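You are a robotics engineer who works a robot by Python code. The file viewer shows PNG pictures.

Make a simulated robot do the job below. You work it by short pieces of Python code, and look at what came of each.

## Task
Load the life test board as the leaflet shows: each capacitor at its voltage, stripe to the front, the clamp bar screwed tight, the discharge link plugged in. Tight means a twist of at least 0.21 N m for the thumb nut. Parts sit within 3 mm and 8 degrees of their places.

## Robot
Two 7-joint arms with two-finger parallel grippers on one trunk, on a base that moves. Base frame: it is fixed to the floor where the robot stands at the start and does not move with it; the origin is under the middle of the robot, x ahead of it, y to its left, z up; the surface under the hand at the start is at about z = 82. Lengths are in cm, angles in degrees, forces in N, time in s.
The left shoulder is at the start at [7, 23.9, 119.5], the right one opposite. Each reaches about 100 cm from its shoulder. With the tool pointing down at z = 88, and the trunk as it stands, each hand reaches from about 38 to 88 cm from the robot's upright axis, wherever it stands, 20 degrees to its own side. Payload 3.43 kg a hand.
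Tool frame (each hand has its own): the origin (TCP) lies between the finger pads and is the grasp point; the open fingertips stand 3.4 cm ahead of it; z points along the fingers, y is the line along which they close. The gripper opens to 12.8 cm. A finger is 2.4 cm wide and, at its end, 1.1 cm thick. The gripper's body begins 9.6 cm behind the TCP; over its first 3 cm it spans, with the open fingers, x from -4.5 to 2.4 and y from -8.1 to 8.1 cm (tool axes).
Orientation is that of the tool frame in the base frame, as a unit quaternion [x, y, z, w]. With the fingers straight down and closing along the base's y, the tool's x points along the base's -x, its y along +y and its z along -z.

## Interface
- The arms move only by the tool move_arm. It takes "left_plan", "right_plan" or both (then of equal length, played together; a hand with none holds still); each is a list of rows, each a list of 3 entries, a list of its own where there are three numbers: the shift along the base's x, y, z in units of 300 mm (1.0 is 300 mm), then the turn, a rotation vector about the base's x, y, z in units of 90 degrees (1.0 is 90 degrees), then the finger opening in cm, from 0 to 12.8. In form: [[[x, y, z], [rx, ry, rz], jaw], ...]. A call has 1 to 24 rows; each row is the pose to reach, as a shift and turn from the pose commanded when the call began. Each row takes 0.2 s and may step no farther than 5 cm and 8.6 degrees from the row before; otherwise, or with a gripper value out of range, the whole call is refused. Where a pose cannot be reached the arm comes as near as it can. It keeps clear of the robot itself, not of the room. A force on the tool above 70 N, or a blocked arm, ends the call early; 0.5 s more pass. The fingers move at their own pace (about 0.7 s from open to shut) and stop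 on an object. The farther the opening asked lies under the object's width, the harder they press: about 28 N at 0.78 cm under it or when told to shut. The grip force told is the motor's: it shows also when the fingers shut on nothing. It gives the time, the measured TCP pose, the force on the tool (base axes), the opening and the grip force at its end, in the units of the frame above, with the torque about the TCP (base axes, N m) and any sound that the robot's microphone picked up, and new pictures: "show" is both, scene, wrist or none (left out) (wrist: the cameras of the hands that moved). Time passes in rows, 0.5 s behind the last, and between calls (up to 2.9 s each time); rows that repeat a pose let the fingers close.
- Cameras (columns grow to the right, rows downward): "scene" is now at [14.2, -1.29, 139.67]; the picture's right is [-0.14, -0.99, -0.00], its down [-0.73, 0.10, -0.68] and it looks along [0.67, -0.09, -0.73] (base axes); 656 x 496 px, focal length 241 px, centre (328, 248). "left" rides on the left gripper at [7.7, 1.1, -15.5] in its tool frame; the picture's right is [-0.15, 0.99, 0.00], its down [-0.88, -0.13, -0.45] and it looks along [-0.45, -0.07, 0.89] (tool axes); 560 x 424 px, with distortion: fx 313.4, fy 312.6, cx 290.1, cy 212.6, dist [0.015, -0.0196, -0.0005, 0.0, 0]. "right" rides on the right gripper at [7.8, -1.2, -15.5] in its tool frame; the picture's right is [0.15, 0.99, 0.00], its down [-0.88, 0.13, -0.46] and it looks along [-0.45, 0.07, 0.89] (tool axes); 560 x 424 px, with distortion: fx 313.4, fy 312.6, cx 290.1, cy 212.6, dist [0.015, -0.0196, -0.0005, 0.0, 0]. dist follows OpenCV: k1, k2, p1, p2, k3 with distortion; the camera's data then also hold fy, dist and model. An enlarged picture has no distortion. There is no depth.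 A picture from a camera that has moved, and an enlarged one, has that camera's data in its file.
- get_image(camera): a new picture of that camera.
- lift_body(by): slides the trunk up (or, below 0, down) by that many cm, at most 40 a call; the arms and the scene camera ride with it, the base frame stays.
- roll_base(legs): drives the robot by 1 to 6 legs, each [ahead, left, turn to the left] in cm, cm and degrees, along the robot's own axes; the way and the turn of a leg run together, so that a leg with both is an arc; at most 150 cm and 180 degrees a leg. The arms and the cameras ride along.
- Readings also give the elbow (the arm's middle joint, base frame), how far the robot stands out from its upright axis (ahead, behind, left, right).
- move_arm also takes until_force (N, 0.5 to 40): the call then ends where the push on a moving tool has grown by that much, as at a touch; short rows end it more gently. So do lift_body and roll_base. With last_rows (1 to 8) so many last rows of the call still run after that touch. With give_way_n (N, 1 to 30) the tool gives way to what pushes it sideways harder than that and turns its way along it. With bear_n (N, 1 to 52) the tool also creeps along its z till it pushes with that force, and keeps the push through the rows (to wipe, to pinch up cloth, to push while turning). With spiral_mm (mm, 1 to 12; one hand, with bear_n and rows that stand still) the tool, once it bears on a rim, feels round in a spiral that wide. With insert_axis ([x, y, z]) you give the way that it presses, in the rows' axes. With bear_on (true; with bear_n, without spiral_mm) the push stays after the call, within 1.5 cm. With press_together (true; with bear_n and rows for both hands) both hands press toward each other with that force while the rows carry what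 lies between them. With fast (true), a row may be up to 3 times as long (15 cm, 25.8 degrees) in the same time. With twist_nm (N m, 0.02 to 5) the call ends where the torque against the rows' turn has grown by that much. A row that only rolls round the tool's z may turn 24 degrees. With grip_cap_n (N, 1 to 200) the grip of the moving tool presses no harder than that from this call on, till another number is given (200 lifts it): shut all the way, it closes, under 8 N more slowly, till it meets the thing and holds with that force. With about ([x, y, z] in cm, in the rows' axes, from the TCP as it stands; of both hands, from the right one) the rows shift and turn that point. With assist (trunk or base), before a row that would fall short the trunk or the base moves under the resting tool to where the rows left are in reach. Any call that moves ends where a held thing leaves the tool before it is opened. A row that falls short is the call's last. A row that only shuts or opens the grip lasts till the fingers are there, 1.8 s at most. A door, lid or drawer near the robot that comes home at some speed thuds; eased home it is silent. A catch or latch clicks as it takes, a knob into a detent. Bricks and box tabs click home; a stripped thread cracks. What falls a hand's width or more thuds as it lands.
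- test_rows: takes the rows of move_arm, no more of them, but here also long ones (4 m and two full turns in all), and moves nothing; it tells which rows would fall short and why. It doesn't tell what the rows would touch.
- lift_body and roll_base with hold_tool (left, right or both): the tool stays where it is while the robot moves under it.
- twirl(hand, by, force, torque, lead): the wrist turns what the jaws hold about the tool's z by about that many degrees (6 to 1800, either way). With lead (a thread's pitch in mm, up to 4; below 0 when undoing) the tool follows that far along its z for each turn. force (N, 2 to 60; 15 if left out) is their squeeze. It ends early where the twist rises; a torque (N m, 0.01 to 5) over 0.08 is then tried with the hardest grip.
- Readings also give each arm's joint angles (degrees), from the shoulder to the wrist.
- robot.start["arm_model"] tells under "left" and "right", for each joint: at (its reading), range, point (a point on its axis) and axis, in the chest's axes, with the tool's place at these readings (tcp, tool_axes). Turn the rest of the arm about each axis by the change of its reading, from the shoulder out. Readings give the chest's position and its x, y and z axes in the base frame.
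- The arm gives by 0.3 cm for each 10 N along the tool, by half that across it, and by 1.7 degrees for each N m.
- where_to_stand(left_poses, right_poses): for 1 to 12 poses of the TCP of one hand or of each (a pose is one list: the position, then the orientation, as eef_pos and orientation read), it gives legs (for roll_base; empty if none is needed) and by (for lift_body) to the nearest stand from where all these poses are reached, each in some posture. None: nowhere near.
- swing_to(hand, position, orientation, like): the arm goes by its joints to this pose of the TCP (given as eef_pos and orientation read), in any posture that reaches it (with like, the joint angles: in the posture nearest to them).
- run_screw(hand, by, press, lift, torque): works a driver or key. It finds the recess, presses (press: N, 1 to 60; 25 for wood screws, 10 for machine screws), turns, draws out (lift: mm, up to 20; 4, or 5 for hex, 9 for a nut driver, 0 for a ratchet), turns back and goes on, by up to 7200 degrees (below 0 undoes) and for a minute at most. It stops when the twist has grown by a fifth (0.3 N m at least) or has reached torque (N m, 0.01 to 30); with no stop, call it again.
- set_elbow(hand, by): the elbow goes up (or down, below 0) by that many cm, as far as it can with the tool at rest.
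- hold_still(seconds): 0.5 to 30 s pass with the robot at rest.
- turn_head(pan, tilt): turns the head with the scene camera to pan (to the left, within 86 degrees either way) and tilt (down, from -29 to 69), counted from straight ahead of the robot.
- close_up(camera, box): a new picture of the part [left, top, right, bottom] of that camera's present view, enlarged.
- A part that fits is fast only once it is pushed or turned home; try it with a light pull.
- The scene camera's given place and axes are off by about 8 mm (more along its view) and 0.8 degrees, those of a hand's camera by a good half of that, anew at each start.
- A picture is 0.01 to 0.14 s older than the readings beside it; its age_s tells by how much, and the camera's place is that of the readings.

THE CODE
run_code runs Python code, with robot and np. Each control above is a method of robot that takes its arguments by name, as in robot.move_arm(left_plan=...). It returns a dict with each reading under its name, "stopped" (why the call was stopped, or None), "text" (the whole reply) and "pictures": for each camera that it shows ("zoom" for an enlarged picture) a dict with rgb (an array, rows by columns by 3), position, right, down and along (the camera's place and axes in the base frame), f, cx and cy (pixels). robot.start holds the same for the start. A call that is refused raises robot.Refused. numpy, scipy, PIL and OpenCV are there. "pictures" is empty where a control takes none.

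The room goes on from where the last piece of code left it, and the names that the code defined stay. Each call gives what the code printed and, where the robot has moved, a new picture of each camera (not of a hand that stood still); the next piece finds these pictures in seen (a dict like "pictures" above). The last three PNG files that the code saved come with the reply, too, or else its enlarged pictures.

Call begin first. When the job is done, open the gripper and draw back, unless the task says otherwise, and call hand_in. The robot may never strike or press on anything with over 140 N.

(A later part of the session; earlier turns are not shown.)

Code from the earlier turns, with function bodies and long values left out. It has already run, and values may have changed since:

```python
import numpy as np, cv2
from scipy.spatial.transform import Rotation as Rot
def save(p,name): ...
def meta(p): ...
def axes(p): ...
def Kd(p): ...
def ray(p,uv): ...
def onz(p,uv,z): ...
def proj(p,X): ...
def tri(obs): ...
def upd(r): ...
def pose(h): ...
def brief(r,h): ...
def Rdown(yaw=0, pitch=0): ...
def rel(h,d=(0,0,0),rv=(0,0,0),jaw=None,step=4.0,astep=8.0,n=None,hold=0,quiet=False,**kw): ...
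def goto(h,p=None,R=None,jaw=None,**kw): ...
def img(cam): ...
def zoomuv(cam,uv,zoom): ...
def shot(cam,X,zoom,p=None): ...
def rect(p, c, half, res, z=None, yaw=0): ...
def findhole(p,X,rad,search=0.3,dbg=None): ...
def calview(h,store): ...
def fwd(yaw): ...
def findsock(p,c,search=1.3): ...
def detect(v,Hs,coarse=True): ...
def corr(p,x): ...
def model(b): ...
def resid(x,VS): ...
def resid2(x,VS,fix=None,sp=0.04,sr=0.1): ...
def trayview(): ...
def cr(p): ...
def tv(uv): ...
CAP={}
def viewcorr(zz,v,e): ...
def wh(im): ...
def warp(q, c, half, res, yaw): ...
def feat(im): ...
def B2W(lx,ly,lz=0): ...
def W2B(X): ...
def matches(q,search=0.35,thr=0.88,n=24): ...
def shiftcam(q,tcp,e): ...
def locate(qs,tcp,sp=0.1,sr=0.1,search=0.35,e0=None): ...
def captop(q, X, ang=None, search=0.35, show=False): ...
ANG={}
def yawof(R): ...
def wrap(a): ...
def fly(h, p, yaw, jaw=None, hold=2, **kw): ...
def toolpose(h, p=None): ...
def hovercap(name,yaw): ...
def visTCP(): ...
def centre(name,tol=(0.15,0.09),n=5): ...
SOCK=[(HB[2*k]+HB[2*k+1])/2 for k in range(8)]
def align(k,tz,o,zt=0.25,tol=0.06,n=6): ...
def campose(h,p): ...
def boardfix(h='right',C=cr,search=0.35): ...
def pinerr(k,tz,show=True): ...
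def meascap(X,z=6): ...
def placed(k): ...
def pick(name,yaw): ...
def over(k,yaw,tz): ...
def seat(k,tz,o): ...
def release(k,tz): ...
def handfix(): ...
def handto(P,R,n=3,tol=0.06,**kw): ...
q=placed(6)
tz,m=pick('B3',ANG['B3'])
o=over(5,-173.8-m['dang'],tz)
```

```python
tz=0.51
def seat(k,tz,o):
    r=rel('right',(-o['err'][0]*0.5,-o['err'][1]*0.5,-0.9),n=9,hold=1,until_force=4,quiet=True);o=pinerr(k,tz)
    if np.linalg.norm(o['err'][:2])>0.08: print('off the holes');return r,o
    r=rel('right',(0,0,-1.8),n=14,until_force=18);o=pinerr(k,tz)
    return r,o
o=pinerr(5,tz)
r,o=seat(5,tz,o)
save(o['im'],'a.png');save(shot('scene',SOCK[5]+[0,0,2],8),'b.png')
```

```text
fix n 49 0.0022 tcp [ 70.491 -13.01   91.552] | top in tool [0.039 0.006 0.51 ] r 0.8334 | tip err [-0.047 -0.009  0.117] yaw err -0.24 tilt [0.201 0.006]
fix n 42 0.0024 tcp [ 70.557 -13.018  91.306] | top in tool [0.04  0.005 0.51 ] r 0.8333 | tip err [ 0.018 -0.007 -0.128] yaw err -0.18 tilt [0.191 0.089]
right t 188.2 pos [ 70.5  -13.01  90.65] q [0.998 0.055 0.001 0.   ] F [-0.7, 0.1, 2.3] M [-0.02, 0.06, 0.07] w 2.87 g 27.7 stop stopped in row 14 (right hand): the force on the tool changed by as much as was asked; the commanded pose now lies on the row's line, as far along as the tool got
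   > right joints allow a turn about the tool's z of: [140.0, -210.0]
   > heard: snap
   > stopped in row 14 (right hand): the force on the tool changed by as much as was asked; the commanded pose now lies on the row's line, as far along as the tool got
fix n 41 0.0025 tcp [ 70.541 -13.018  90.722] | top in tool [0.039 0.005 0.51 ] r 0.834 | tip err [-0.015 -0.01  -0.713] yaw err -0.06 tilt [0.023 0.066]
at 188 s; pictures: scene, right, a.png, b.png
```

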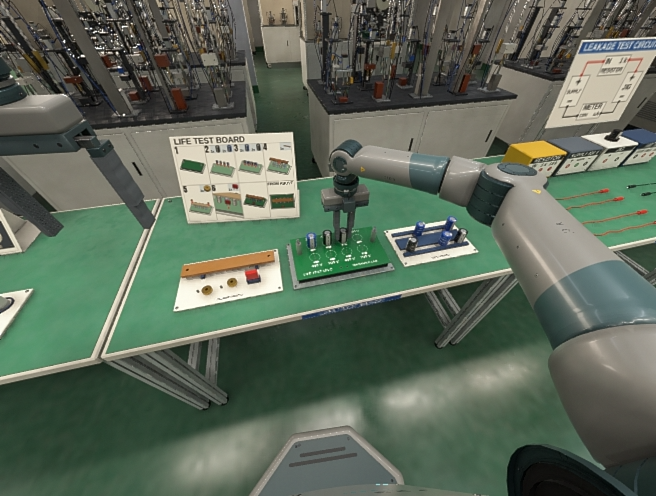

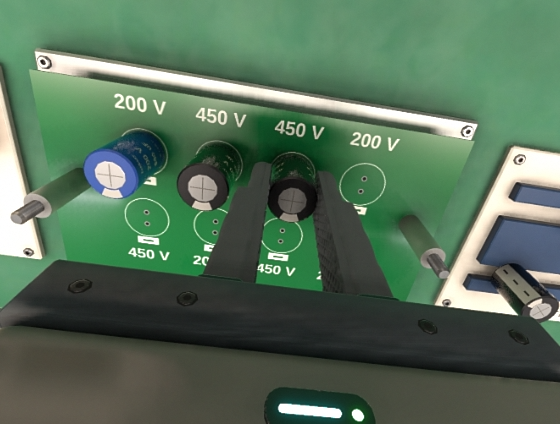

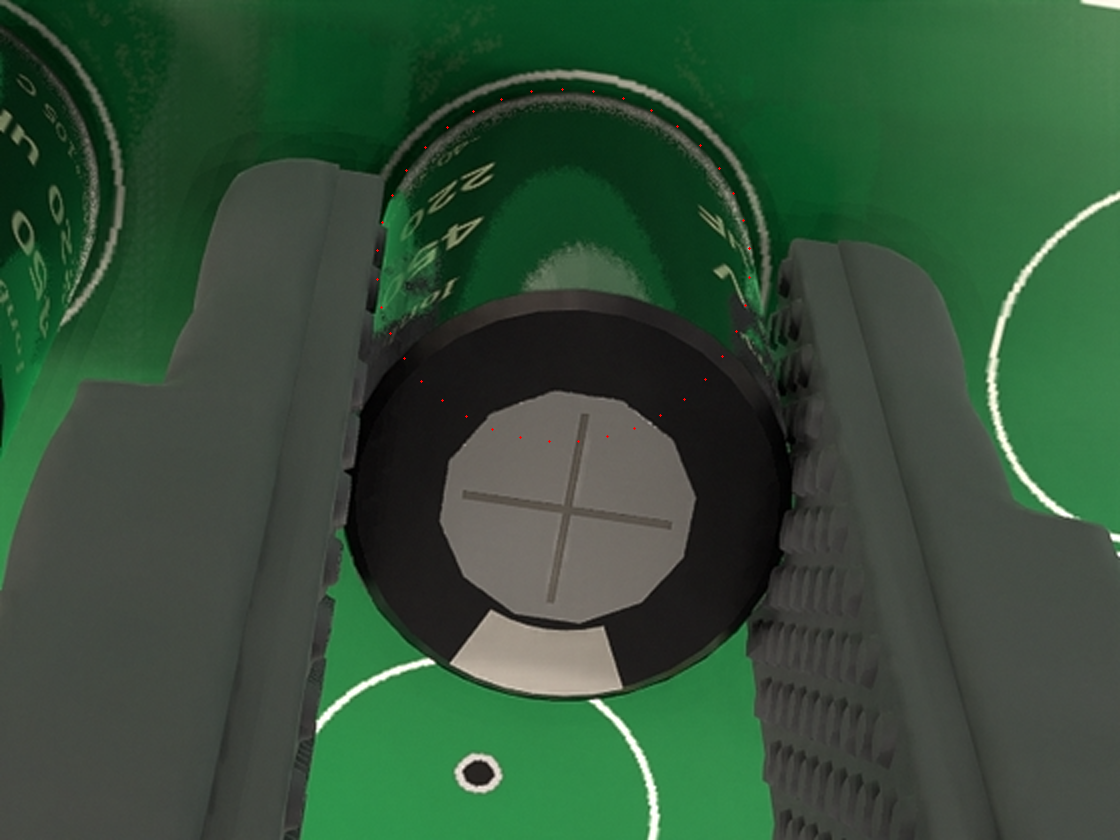

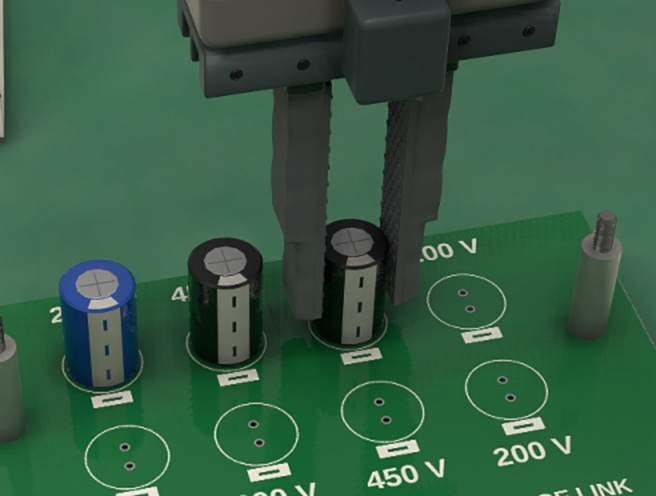

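```python
def release(k,tz):
    r=rel('right',(0,0,0.7),n=9,until_force=4,quiet=True);print('pull test:',r['stopped']);o=pinerr(k,tz)
    assert r['stopped'] and o['err'][2]<-0.45
    rel('right',jaw=3.7,hold=1,quiet=True)
    r=rel('right',(0,0,6),step=1.5,hold=1,until_force=4,quiet=True); assert not r['stopped'],r['stopped']
    return placed(k)
save(release(5,tz),'c.png')
tz,m=pick('B2',ANG['B2'])
o=over(4,-173.8-m['dang'],tz)
r,o=seat(4,tz,o)
save(o['im'],'a.png');save(shot('scene',SOCK[5]+[0,0,2],6),'b.png')
```

```text
pull test: stopped in row 6 (right hand): the force on the tool changed by as much as was asked; the commanded pose now lies on the row's line, as far along as the tool got
fix n 41 0.0026 tcp [ 70.544 -13.02   90.724] | top in tool [0.039 0.005 0.51 ] r 0.8341 | tip err [-0.016 -0.01  -0.711] yaw err -0.01 tilt [-0.011  0.089]
placed 5 n 74 top-sock [0.027 0.    4.56 ] yaw err 0.58 r 0.8291
cap [ 72.459 -40.394  88.25 ] ang -78.03 r 0.8151 tool [ 0.073 -0.254  5.221] dang 0.71 score 42
cap [ 72.496 -40.475  88.25 ] ang -77.86 r 0.819 tool [-0.107  0.129  0.482] dang 0.83 score 37
cap [ 72.456 -40.483  88.25 ] ang -77.89 r 0.8179 tool [-0.082  0.029  0.518] dang 0.79 score 37
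right t 203.1 pos [ 72.43 -40.46  88.69] q [ 0.634  0.773 -0.001 -0.003] F [-0.7, -0.4, 0.4] M [-0.03, 0.03, 0.01] w 2.87 g 28.0 stop None
   > right joints allow a turn about the tool's z of: [250.0, -90.0]
cap [ 72.501 -40.502  88.25 ] ang -77.94 r 0.813 tool [-0.042 -0.007  0.461] dang 0.74 score 39
cap [ 72.576 -40.433  99.805] ang -77.9 r 0.8148 tool [-0.054 -0.003  0.49 ] dang 0.74 score 37
tz [np.float64(0.5183768321811522), np.float64(0.4612008991219966)] 0.7204882065367721 w 2.87
fix n 89 0.0017 tcp [ 71.392 -18.172  96.891] | top in tool [-0.106  0.008  0.606] r 0.8372 | tip err [ 0.105 -0.007  5.36 ] yaw err -0.5 tilt [-0.233  0.116]
fix n 70 0.0017 tcp [ 71.016 -18.215  92.235] | top in tool [-0.104  0.007  0.605] r 0.8363 | tip err [-0.231 -0.062  0.705] yaw err -0.29 tilt [ 0.146 -0.011]
cmd [ 0.174  0.046 -0.404] [0. 0. 0.] F [-0.4, 0.3, -0.9] None
fix n 66 0.002 tcp [ 71.17  -18.132  91.896] | top in tool [-0.104  0.007  0.605] r 0.8361 | tip err [-0.076  0.023  0.366] yaw err -0.22 tilt [0.15  0.005]
cmd [ 0.057 -0.018 -0.133] [-0.  0.  0.] F [-0.5, -0.5, 0.2] None
fix n 63 0.0022 tcp [ 71.255 -18.173  91.784] | top in tool [-0.104  0.008  0.605] r 0.8363 | tip err [ 0.007 -0.017  0.254] yaw err -0.28 tilt [0.132 0.022]
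fix n 53 0.0024 tcp [ 71.286 -18.152  91.337] | top in tool [-0.105  0.008  0.605] r 0.8364 | tip err [ 0.037  0.001 -0.193] yaw err -0.23 tilt [ 0.134 -0.006]
right t 219.6 pos [ 71.24 -18.17  90.86] q [0.999 0.053 0.    0.   ] F [-3.3, -0.9, 1.6] M [-0.04, 0.16, 0.04] w 2.87 g 28.1 stop stopped in row 14 (right hand): the force on the tool changed by as much as was asked; the commanded pose now lies on the row's line, as far along as the tool got
   > right joints allow a turn about the tool's z of: [130.0, -210.0]
   > heard: snap
   > stopped in row 14 (right hand): the force on the tool changed by as much as was asked; the commanded pose now lies on the row's line, as far along as the tool got
fix n 51 0.0024 tcp [ 71.251 -18.164  90.766] | top in tool [-0.107  0.007  0.605] r 0.8366 | tip err [-0.029 -0.005 -0.764] yaw err 0.05 tilt [-0.151  0.054]
at 220 s; pictures: scene, right, c.png, a.png, b.png
```

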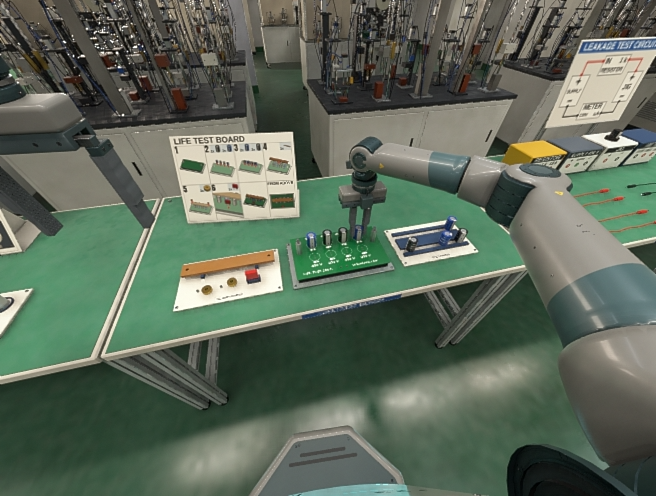

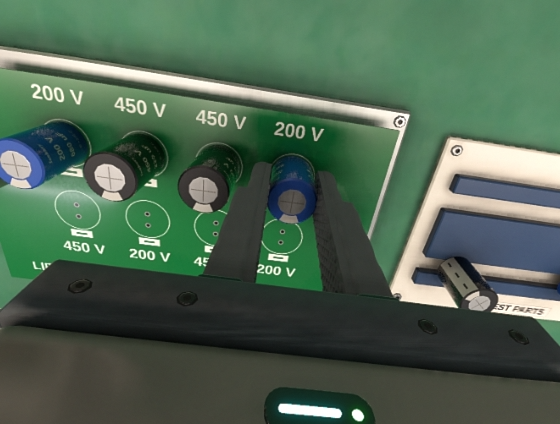

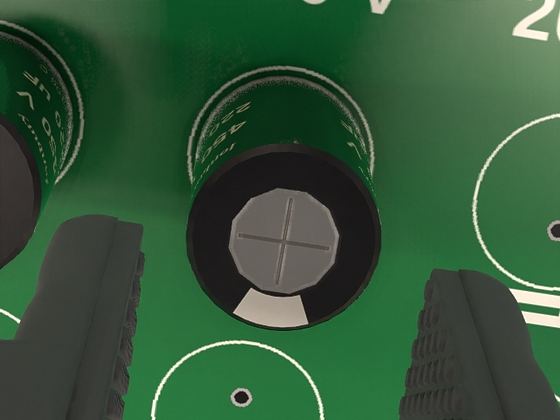

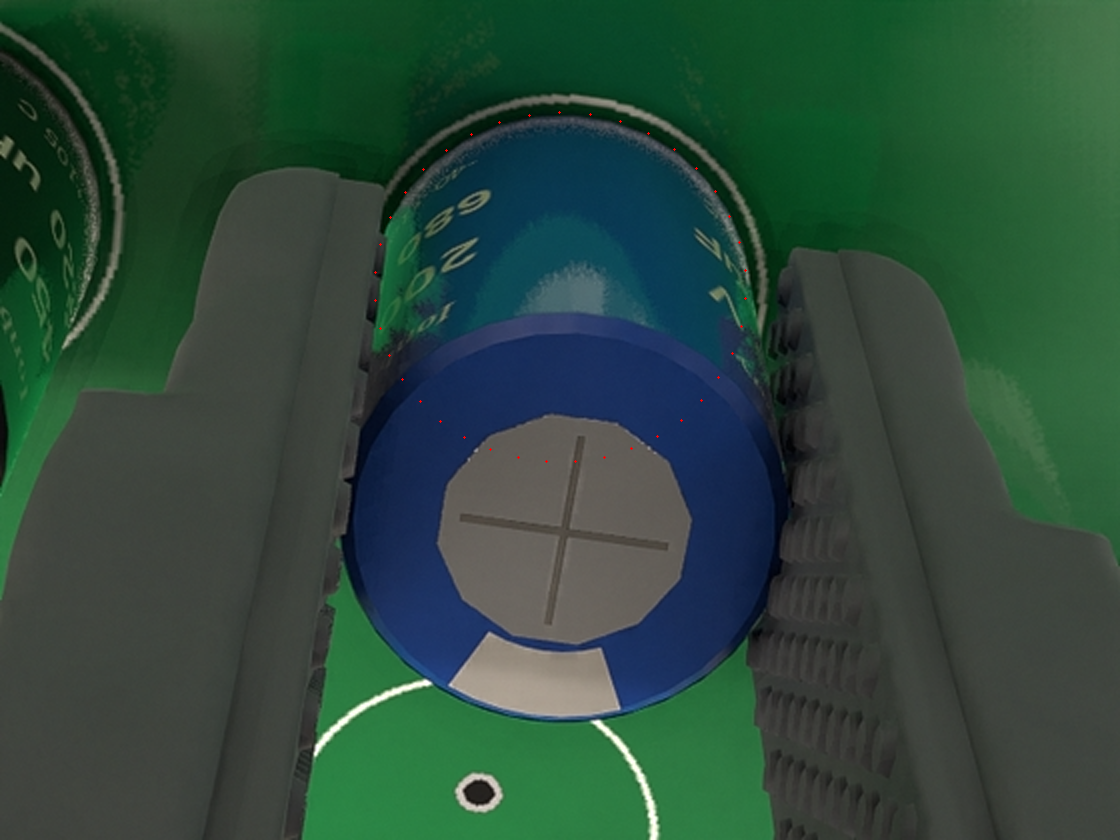

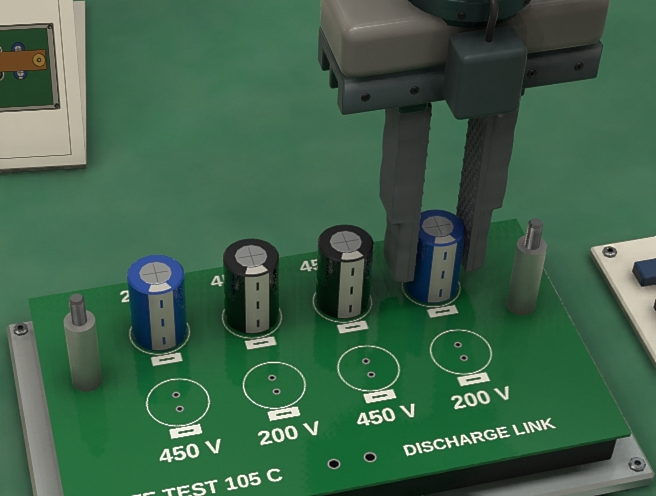

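```python
save(release(4,0.4),'c.png')
rel('right',jaw=4.1,quiet=True)
handto(SOCK[6]+[0,0,10.5],Rdown(-173.8),n=2)
q=placed(6)
handto(SOCK[6]+[0,0,5.2],Rdown(-173.8),n=2,until_force=3)
r=rel('right',jaw=0,hold=1);o=pinerr(6,0.6)
r=rel('right',(0,0,-1.2),n=12,until_force=20);o=pinerr(6,0.6)
save(o['im'],'a.png');save(shot('scene',SOCK[5]+[0,0,2],6),'b.png')
```

```text
pull test: stopped in row 6 (right hand): the force on the tool changed by as much as was asked; the commanded pose now lies on the row's line, as far along as the tool got
fix n 50 0.0027 tcp [ 71.26  -18.168  90.764] | top in tool [-0.01  -0.009  0.4  ] r 0.827 | tip err [ 0.067  0.02  -0.56 ] yaw err -0.0 tilt [-0.251  0.086]
placed 4 n 88 top-sock [0.057 0.006 4.56 ] yaw err 0.31 r 0.8291
hand [ 71.198 -18.13   96.855] tilt [ 0.088 -0.067] yaw -174.01 n 90
hand [70.185 -7.785 96.178] tilt [ 0.09  -0.087] yaw -174.01 n 53
placed 6 n 55 top-sock [0.02  0.009 4.56 ] yaw err 0.22 r 0.8326
hand [69.989 -7.866 96.225] tilt [ 0.057 -0.135] yaw -173.57 n 55
hand [70.084 -7.801 91.029] tilt [-0.104  0.093] yaw -173.86 n 33
right t 232.8 pos [70.03 -7.97 90.91] q [ 0.999  0.054 -0.001 -0.001] F [-0.3, 0.4, 0.2] M [-0.01, -0.04, 0.01] w 2.87 g 27.8 stop None
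   > right joints allow a turn about the tool's z of: [120.0, -220.0]
fix n 37 0.0019 tcp [70.062 -7.876 91.032] | top in tool [0.054 0.007 0.6  ] r 0.827 | tip err [ 0.071 -0.038 -0.493] yaw err 0.27 tilt [-0.087  0.057]
right t 236.0 pos [70.03 -7.86 90.89] q [ 0.999  0.054 -0.004  0.001] F [-3.1, 0.8, 2.2] M [-0.03, 0.14, 0.01] w 2.87 g 27.8 stop stopped in row 12 (right hand): the force on the tool changed by as much as was asked; the commanded pose now lies on the row's line, as far along as the tool got
   > right joints allow a turn about the tool's z of: [120.0, -220.0]
   > stopped in row 12 (right hand): the force on the tool changed by as much as was asked; the commanded pose now lies on the row's line, as far along as the tool got
fix n 36 0.0025 tcp [70.089 -7.84  90.968] | top in tool [ 0.049 -0.003  0.6  ] r 0.8287 | tip err [ 0.063 -0.005 -0.556] yaw err 0.22 tilt [-0.386 -0.057]
at 236 s; pictures: scene, right, c.png, a.png, b.png
```

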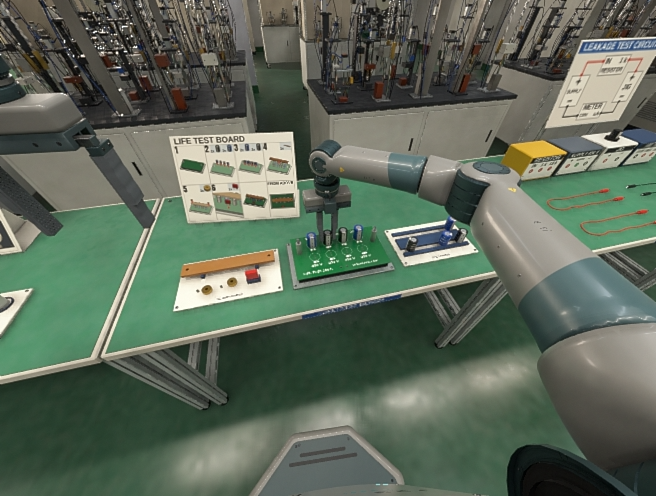

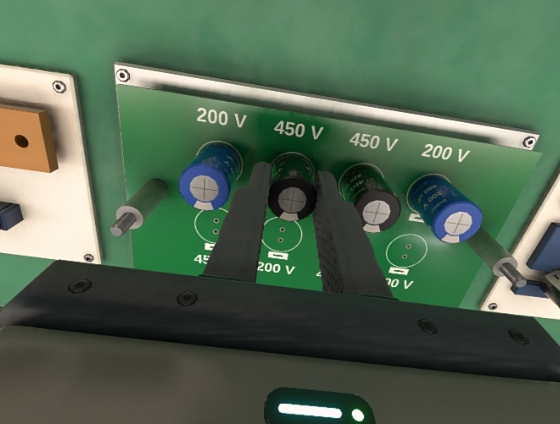

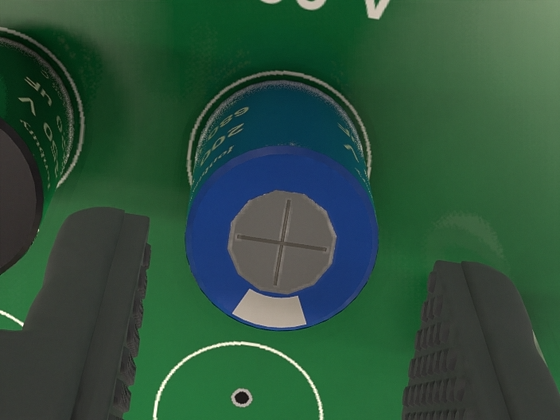

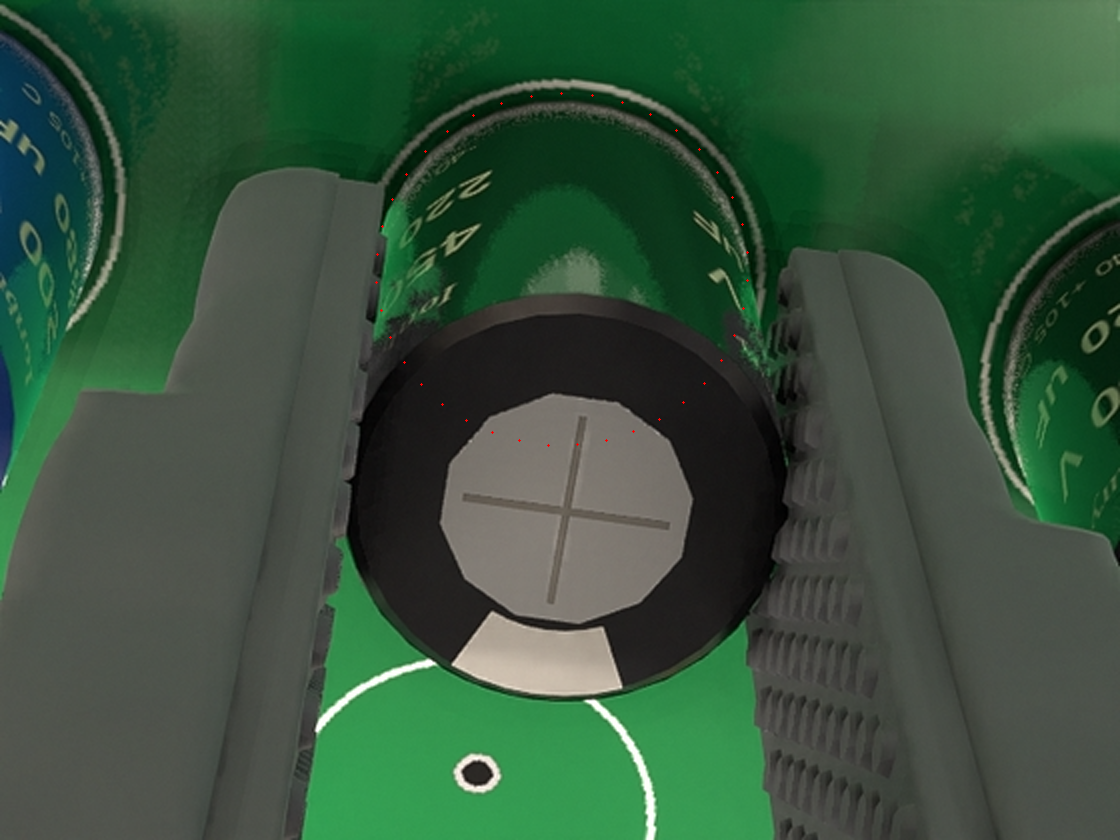

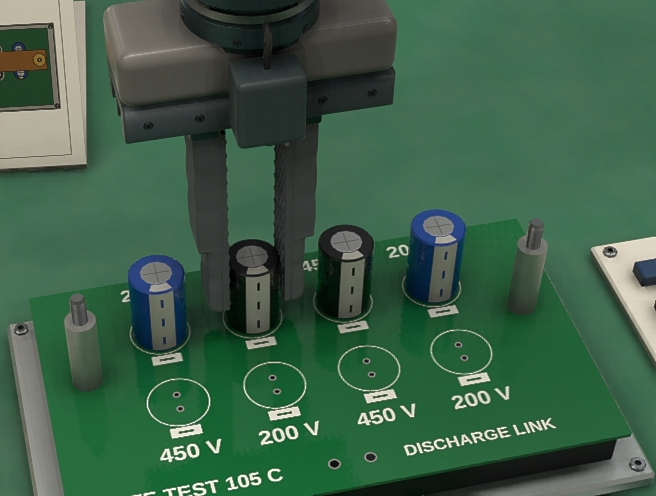

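```python
save(release(6,0.58),'c.png')
def over(k,yaw,tz):
    fly('right',list(SOCK[k][:2])+[100],yaw,quiet=True,hold=0)
    fly('right',list(SOCK[k][:2])+[97.3],yaw,quiet=True)
    p=img('right');tcp,Rt=campose('right',p);m=meascap(tcp+Rt.apply([0,0,tz]),4.5);tz=tz+(0.827/m['r']-1)*16.8;print('tz',tz)
    o=pinerr(k,tz);e=o['err']
    rv=(Rdown(yawof(o['R'])-o['ae'])*o['R'].inv()).as_rotvec(degrees=True)
    rel('right',(-e[0],-e[1],-0.3),rv,quiet=True,about=list(o['R'].apply([0,0,5.7])))
    r=rel('right',(0,0,0.7+0.3-e[2]),step=1.5,hold=1,until_force=3,quiet=True); assert not r['stopped'],r['stopped']
    o=pinerr(k,tz)
    return align(k,tz,o,zt=0.2,tol=0.045,n=5),tz
tz,m=pick('F4',ANG['F4']-360)
o,tz=over(3,-173.8-m['dang'],tz)
r,o=seat(3,tz,o)
save(o['im'],'a.png');save(shot('scene',SOCK[5]+[0,0,2],6),'b.png')
```

```text
pull test: stopped in row 6 (right hand): the force on the tool changed by as much as was asked; the commanded pose now lies on the row's line, as far along as the tool got
fix n 35 0.0021 tcp [70.061 -7.858 90.968] | top in tool [ 0.057 -0.006  0.58 ] r 0.8266 | tip err [ 0.073  0.    -0.536] yaw err 0.25 tilt [-0.081  0.132]
placed 6 n 54 top-sock [ 0.051 -0.021  4.56 ] yaw err 0.57 r 0.8302
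cap [ 67.258 -52.934  88.25 ] ang 161.92 r 0.8306 tool [-0.033  0.171  5.094] dang 0.58 score 22
cap [ 67.309 -52.94   88.25 ] ang 162.01 r 0.8292 tool [0.07  0.011 0.611] dang 0.66 score 13
right t 250.6 pos [ 67.35 -53.02  88.76] q [ 0.987 -0.163 -0.002  0.001] F [0.3, -0.2, -0.4] M [-0.03, -0.01, 0.01] w 2.86 g 28.0 stop None
   > right joints allow a turn about the tool's z of: [140.0, -200.0]
cap [ 67.395 -52.986  88.25 ] ang 162.06 r 0.8322 tool [0.05  0.007 0.622] dang 0.69 score 9
cap [ 67.252 -52.997  99.82 ] ang 162.11 r 0.8322 tool [0.053 0.005 0.617] dang 0.7 score 11
tz [np.float64(0.6110644560104359), np.float64(0.6221834079316803)] 0.49062456307264024 w 2.86
cap [64.345 -3.194 96.535] ang -174.25 r 0.8312 tool [0.085 0.001 0.553] dang 0.14 score 11
tz 0.468788293674136
fix n 82 0.0019 tcp [64.28  -3.225 97.174] | top in tool [ 0.124 -0.007  0.468] r 0.8271 | tip err [ 0.072 -0.     5.781] yaw err -0.55 tilt [-0.255 -0.183]
fix n 80 0.0021 tcp [64.214 -3.118 92.135] | top in tool [ 0.122 -0.007  0.469] r 0.826 | tip err [0.041 0.093 0.741] yaw err -0.04 tilt [ 0.124 -0.343]
cmd [-0.031 -0.069 -0.433] [0. 0. 0.] F [-0.9, 0.1, -0.2] None
fix n 79 0.0021 tcp [64.121 -3.169 91.722] | top in tool [ 0.123 -0.007  0.469] r 0.826 | tip err [-0.047  0.045  0.329] yaw err -0.1 tilt [ 0.166 -0.311]
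cmd [ 0.036 -0.034 -0.103] [0. 0. 0.] F [0.8, -1.7, -0.1] None
fix n 77 0.0021 tcp [64.184 -3.206 91.602] | top in tool [ 0.123 -0.007  0.469] r 0.8258 | tip err [0.019 0.002 0.208] yaw err -0.08 tilt [ 0.19  -0.376]
fix n 75 0.0022 tcp [64.18  -3.206 91.39 ] | top in tool [ 0.123 -0.007  0.469] r 0.826 | tip err [ 0.015  0.    -0.003] yaw err 0.05 tilt [ 0.193 -0.383]
right t 267.2 pos [64.17 -3.27 90.84] q [0.999 0.054 0.    0.003] F [-0.7, -1.4, 2.0] M [-0.04, 0.09, 0.02] w 2.86 g 27.8 stop stopped in row 14 (right hand): the force on the tool changed by as much as was asked; the commanded pose now lies on the row's line, as far along as the tool got
   > right joints allow a turn about the tool's z of: [110.0, -230.0]
   > heard: snap
   > stopped in row 14 (right hand): the force on the tool changed by as much as was asked; the commanded pose now lies on the row's line, as far along as the tool got
fix n 68 0.0021 tcp [64.22  -3.205 90.84 ] | top in tool [ 0.124 -0.006  0.469] r 0.8263 | tip err [ 0.038  0.001 -0.554] yaw err 0.1 tilt [ 0.01  -0.388]
at 267 s; pictures: scene, right, c.png, a.png, b.png
```

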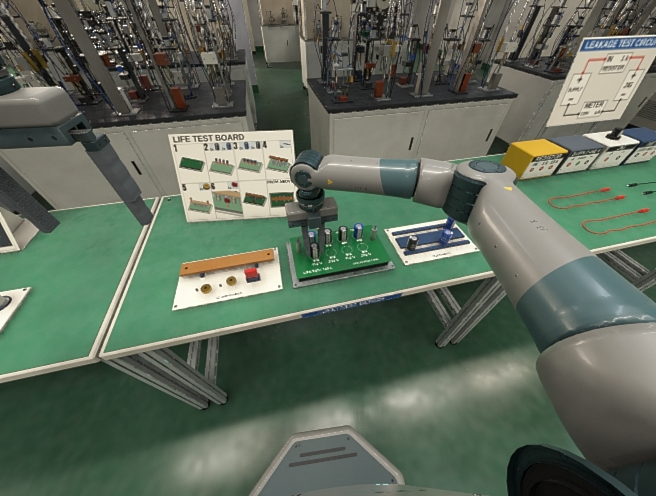

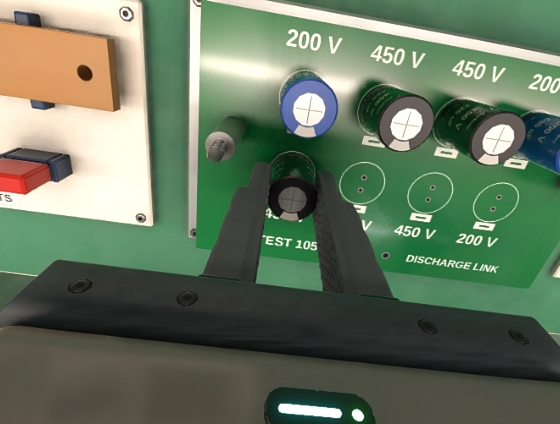

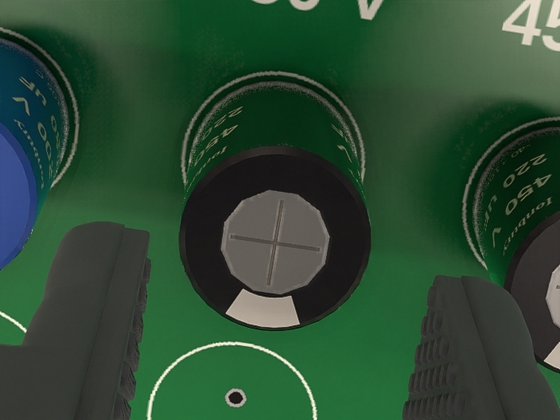

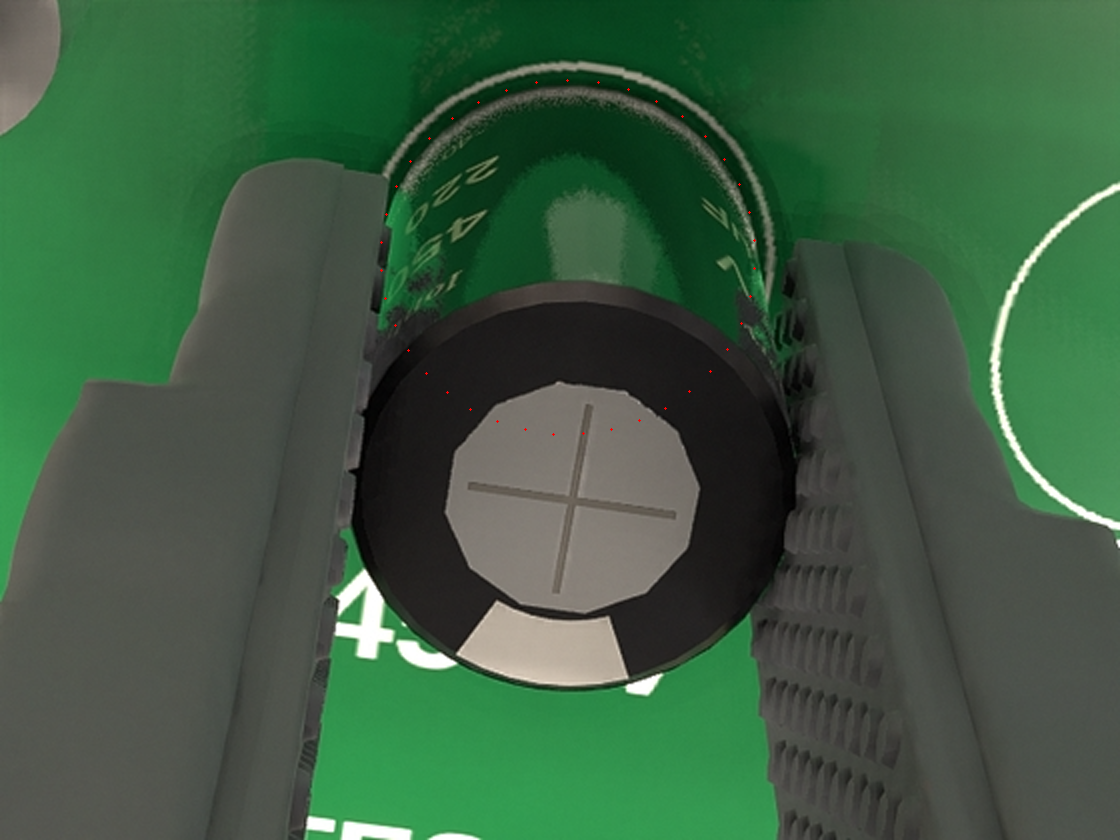

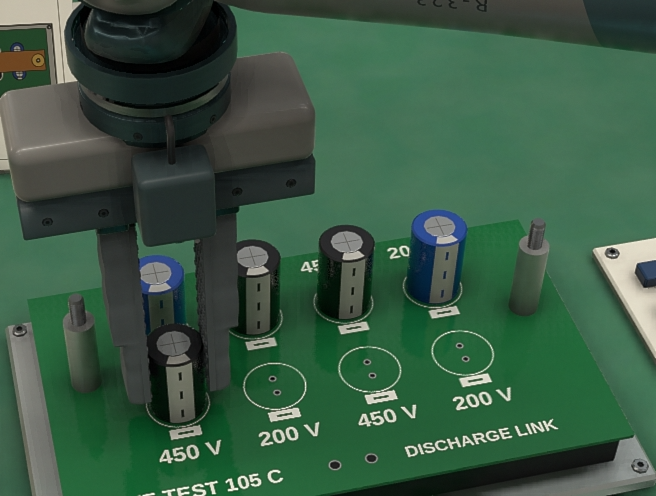

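```python
release(3,tz)
tz,m=pick('F3',ANG['F3'])
o,tz=over(2,-173.8-m['dang'],tz)
r,o=seat(2,tz,o)
save(o['im'],'a.png');save(shot('scene',SOCK[5]+[0,0,2],6),'b.png')
```

```text
pull test: stopped in row 5 (right hand): the force on the tool changed by as much as was asked; the commanded pose now lies on the row's line, as far along as the tool got
fix n 69 0.0022 tcp [64.196 -3.213 90.845] | top in tool [ 0.124 -0.007  0.469] r 0.8258 | tip err [ 0.038  0.002 -0.549] yaw err -0.1 tilt [ 0.259 -0.301]
placed 3 n 91 top-sock [-0.008  0.011  4.56 ] yaw err 0.41 r 0.8287
cap [ 66.672 -47.193  88.25 ] ang -112.98 r 0.8196 tool [-0.118  0.304  5.437] dang 0.64 score 43
cap [ 66.765 -47.036  88.25 ] ang -112.92 r 0.8188 tool [0.053 0.15  0.545] dang 0.81 score 46
cap [ 66.83  -47.047  88.25 ] ang -112.85 r 0.8173 tool [-0.034  0.057  0.459] dang 0.79 score 43
right t 282.3 pos [ 66.73 -47.04  88.55] q [ 0.837  0.547 -0.002  0.002] F [-0.1, 0.1, -0.5] M [0.0, -0.02, 0.01] w 2.86 g 28.4 stop None
   > right joints allow a turn about the tool's z of: [210.0, -120.0]
cap [ 66.778 -47.047  88.25 ] ang -112.88 r 0.8171 tool [-0.052  0.006  0.448] dang 0.76 score 43
cap [ 66.797 -46.993  99.771] ang -112.85 r 0.8169 tool [-0.054  0.004  0.454] dang 0.75 score 45
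tz [np.float64(0.4586013005244287), np.float64(0.4483370962594666)] 0.6400947718550554 w 2.86
cap [64.498 -8.564 96.807] ang -174.51 r 0.8371 tool [-0.092  0.012  0.547] dang 0.03 score 11
tz 0.34437077198154564
fix n 75 0.0021 tcp [64.72  -8.577 97.28 ] | top in tool [ 0.005 -0.005  0.344] r 0.8267 | tip err [-0.166 -0.185  6.011] yaw err -0.64 tilt [-0.248 -0.072]
fix n 66 0.0019 tcp [64.752 -8.629 92.051] | top in tool [ 0.003 -0.005  0.344] r 0.8255 | tip err [-0.089 -0.248  0.781] yaw err -0.19 tilt [ 0.249 -0.195]
cmd [ 0.067  0.186 -0.465] [0. 0. 0.] F [0.2, -0.6, -1.1] None
fix n 66 0.0019 tcp [64.905 -8.402 91.481] | top in tool [ 0.002 -0.007  0.344] r 0.8258 | tip err [ 0.06  -0.009  0.212] yaw err -0.03 tilt [ 0.215 -0.087]
cmd [-0.045  0.007 -0.01 ] [0. 0. 0.] F [-0.8, 0.4, -1.1] None
fix n 65 0.002 tcp [64.895 -8.494 91.483] | top in tool [ 0.003 -0.006  0.344] r 0.8259 | tip err [ 0.053 -0.114  0.214] yaw err -0.21 tilt [ 0.229 -0.206]
cmd [-0.039  0.085 -0.011] [0. 0. 0.] F [0.2, 0.1, -0.8] None
fix n 67 0.0022 tcp [64.827 -8.398 91.503] | top in tool [ 0.003 -0.005  0.344] r 0.8258 | tip err [-0.014 -0.016  0.234] yaw err -0.17 tilt [ 0.251 -0.172]
fix n 67 0.0018 tcp [64.799 -8.384 91.256] | top in tool [ 0.003 -0.006  0.344] r 0.8257 | tip err [-0.043 -0.004 -0.013] yaw err -0.14 tilt [ 0.233 -0.212]
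right t 299.4 pos [64.89 -8.47 90.64] q [ 0.999  0.054 -0.001  0.002] F [-1.7, 0.8, 2.7] M [0.0, 0.13, 0.03] w 2.86 g 27.6 stop stopped in row 14 (right hand): the force on the tool changed by as much as was asked; the commanded pose now lies on the row's line, as far along as the tool got
   > right joints allow a turn about the tool's z of: [110.0, -230.0]
   > heard: snap
   > stopped in row 14 (right hand): the force on the tool changed by as much as was asked; the commanded pose now lies on the row's line, as far along as the tool got
fix n 63 0.0022 tcp [64.849 -8.383 90.69 ] | top in tool [ 0.003 -0.005  0.344] r 0.8265 | tip err [-0.024 -0.003 -0.579] yaw err 0.07 tilt [-0.088 -0.205]
at 299 s; pictures: scene, right, a.png, b.png
```

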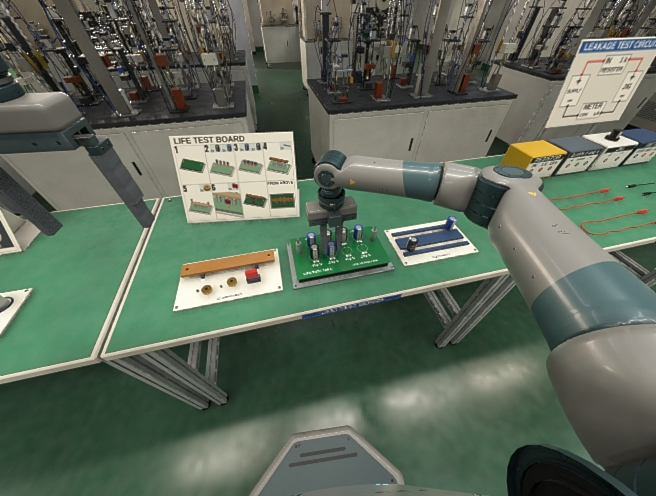

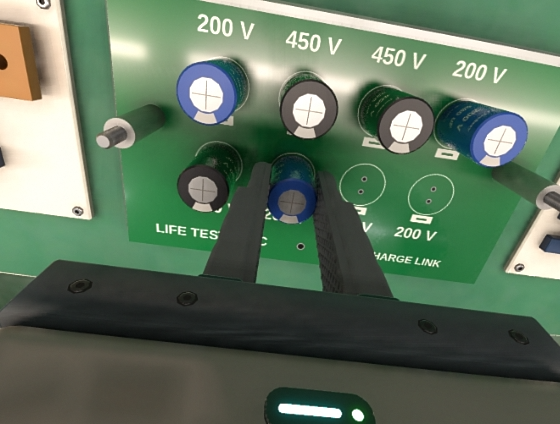

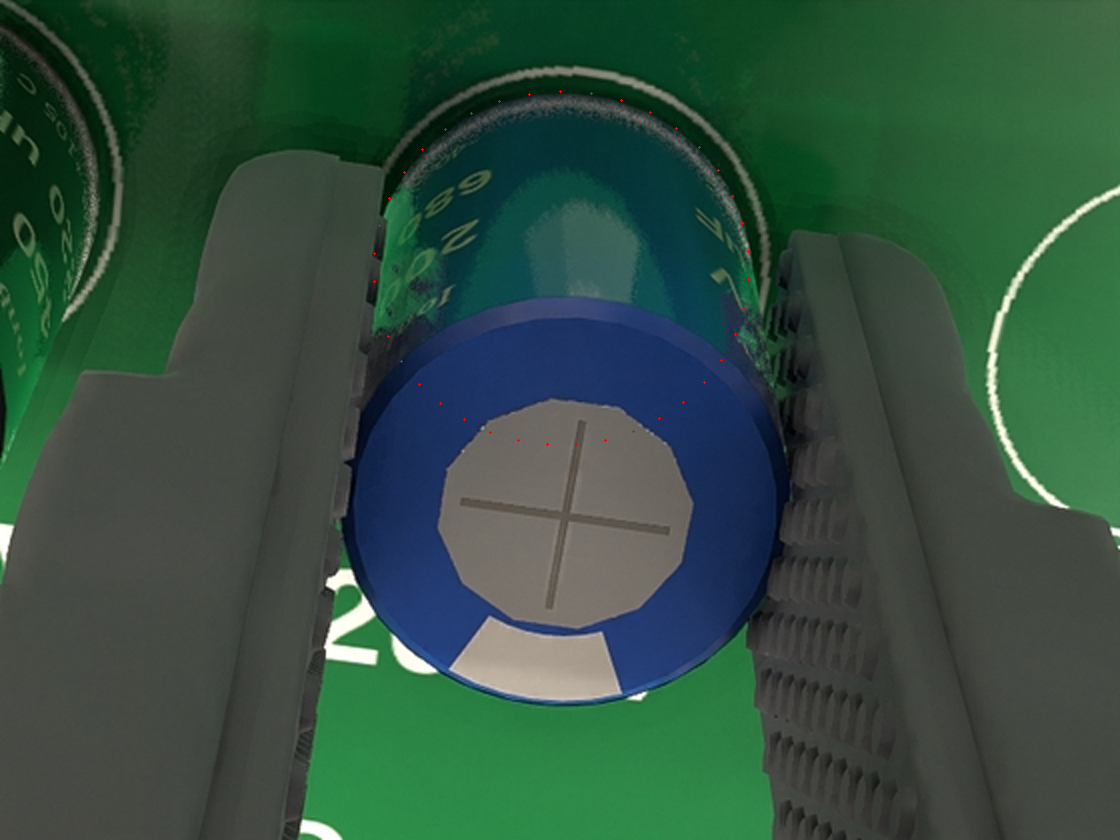

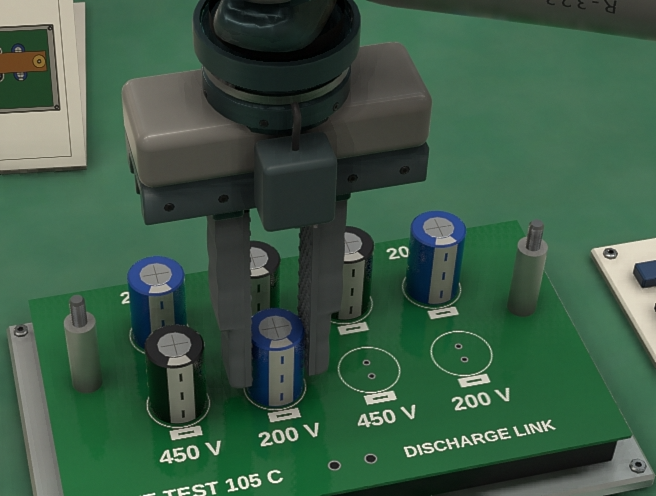

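```python
release(2,tz)
rel('right',(0,0,3),quiet=True)
r=fly('right',list(CAP['F1'][:2])+[100],-260,jaw=4.6)
r=fly('right',list(CAP['F1'][:2])+[100],ANG['F1']-360);print(r['right_joint angles'])
assert abs(wrap(yawof(pose('right')[1])-ANG['F1']))<1.5
tz,m=pick('F1',ANG['F1']-360)
r=fly('right',list(CAP['F1'][:2])+[100.3],-260,quiet=True,hold=0)
o,tz=over(1,-173.8-m['dang'],tz)
r,o=seat(1,tz,o)
save(o['im'],'a.png');save(shot('scene',SOCK[5]+[0,0,2],6),'b.png')
```

```text
pull test: stopped in row 5 (right hand): the force on the tool changed by as much as was asked; the commanded pose now lies on the row's line, as far along as the tool got
fix n 63 0.0022 tcp [64.825 -8.394 90.693] | top in tool [ 0.004 -0.005  0.344] r 0.826 | tip err [-0.022 -0.003 -0.576] yaw err -0.12 tilt [ 0.184 -0.092]
placed 2 n 70 top-sock [-0.046 -0.005  4.56 ] yaw err 0.27 r 0.8274
right t 308.9 pos [ 65.79 -34.9  100.04] q [ 0.765 -0.644  0.001  0.   ] F [0.3, 0.2, -0.4] M [-0.02, 0.01, 0.02] w 4.54 g 0.1 stop None
   > right joints allow a turn about the tool's z of: [50.0, -290.0]
right t 310.6 pos [ 65.21 -35.37  99.93] q [-0.474  0.881  0.    -0.001] F [-0.5, 0.2, -0.1] M [0.0, 0.04, 0.01] w 4.54 g 0.0 stop None
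   > right joints allow a turn about the tool's z of: [0.0, -330.0]
[86.0, 49.6, -80.8, 90.4, -92.7, 96.1, 163.9]
cap [ 65.386 -34.953  88.25 ] ang 56.94 r 0.8255 tool [ 0.051 -0.167  5.26 ] dang 0.32 score 33
cap [ 65.434 -35.074  88.25 ] ang 57.09 r 0.821 tool [0.074 0.112 0.492] dang 1.01 score 24
cap [ 65.403 -35.12   88.25 ] ang 57.07 r 0.8214 tool [ 0.111 -0.077  0.463] dang 0.97 score 22
right t 316.4 pos [ 65.4  -35.1   88.74] q [-0.47   0.883 -0.001  0.002] F [0.9, 0.1, 0.9] M [-0.02, 0.0, -0.04] w 2.87 g 28.1 stop None
   > right joints allow a turn about the tool's z of: [10.0, -330.0]
cap [ 65.36  -35.064  88.25 ] ang 57.16 r 0.8216 tool [ 0.086 -0.013  0.459] dang 1.07 score 23
cap [ 65.574 -35.141  99.977] ang 57.09 r 0.8216 tool [ 0.083 -0.013  0.461] dang 1.02 score 26
tz [np.float64(0.4625574000954988), np.float64(0.4585847353758507)] 0.5512696012981343 w 2.87
cap [ 65.384 -13.71   97.004] ang -174.25 r 0.8299 tool [ 0.064 -0.006  0.506] dang 0.39 score 11
tz 0.4465360674519466
fix n 61 0.0022 tcp [ 65.428 -13.658  97.492] | top in tool [ 0.091 -0.011  0.446] r 0.8271 | tip err [ 0.064 -0.083  6.121] yaw err -0.56 tilt [-0.258 -0.088]
fix n 53 0.0018 tcp [ 65.443 -13.584  91.911] | top in tool [ 0.092 -0.012  0.447] r 0.8265 | tip err [ 0.117 -0.021  0.54 ] yaw err 0.02 tilt [ 0.111 -0.216]
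cmd [-0.087  0.015 -0.272] [ 0.  0. -0.] F [0.4, 0.5, -0.4] None
fix n 52 0.0018 tcp [ 65.268 -13.565  91.598] | top in tool [ 0.092 -0.012  0.447] r 0.8262 | tip err [-0.054  0.002  0.227] yaw err -0.12 tilt [ 0.161 -0.188]
cmd [ 0.041 -0.001 -0.021] [0. 0. 0.] F [0.8, 0.1, -0.4] None
fix n 50 0.0018 tcp [ 65.255 -13.554  91.572] | top in tool [ 0.092 -0.012  0.447] r 0.8263 | tip err [-0.066  0.014  0.2  ] yaw err -0.06 tilt [ 0.176 -0.167]
cmd [ 0.049 -0.011 -0.   ] [0. 0. 0.] F [-0.2, -0.4, 0.0] None
fix n 50 0.0022 tcp [ 65.254 -13.554  91.57 ] | top in tool [ 0.092 -0.012  0.447] r 0.8262 | tip err [-0.067  0.014  0.199] yaw err -0.04 tilt [ 0.174 -0.174]
cmd [ 0.05  -0.01   0.001] [0. 0. 0.] F [-0.6, 1.4, -0.8] None
fix n 51 0.0018 tcp [ 65.312 -13.555  91.575] | top in tool [ 0.092 -0.012  0.447] r 0.8264 | tip err [-0.017  0.019  0.204] yaw err 0.02 tilt [ 0.092 -0.117]
fix n 51 0.0016 tcp [ 65.332 -13.547  91.381] | top in tool [ 0.092 -0.011  0.447] r 0.8262 | tip err [0.011 0.021 0.01 ] yaw err -0.05 tilt [ 0.164 -0.162]
right t 335.1 pos [ 65.35 -13.64  90.88] q [0.999 0.052 0.    0.002] F [0.0, -0.1, 2.4] M [0.02, 0.09, 0.02] w 2.87 g 28.0 stop stopped in row 13 (right hand): the force on the tool changed by as much as was asked; the commanded pose now lies on the row's line, as far along as the tool got
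   > right joints allow a turn about the tool's z of: [120.0, -220.0]
   > heard: snap
   > stopped in row 13 (right hand): the force on the tool changed by as much as was asked; the commanded pose now lies on the row's line, as far along as the tool got
fix n 50 0.0015 tcp [ 65.36  -13.549  90.815] | top in tool [ 0.091 -0.01   0.447] r 0.8265 | tip err [ 0.024  0.02  -0.557] yaw err 0.06 tilt [ 0.029 -0.153]
at 335 s; pictures: scene, right, a.png, b.png
```

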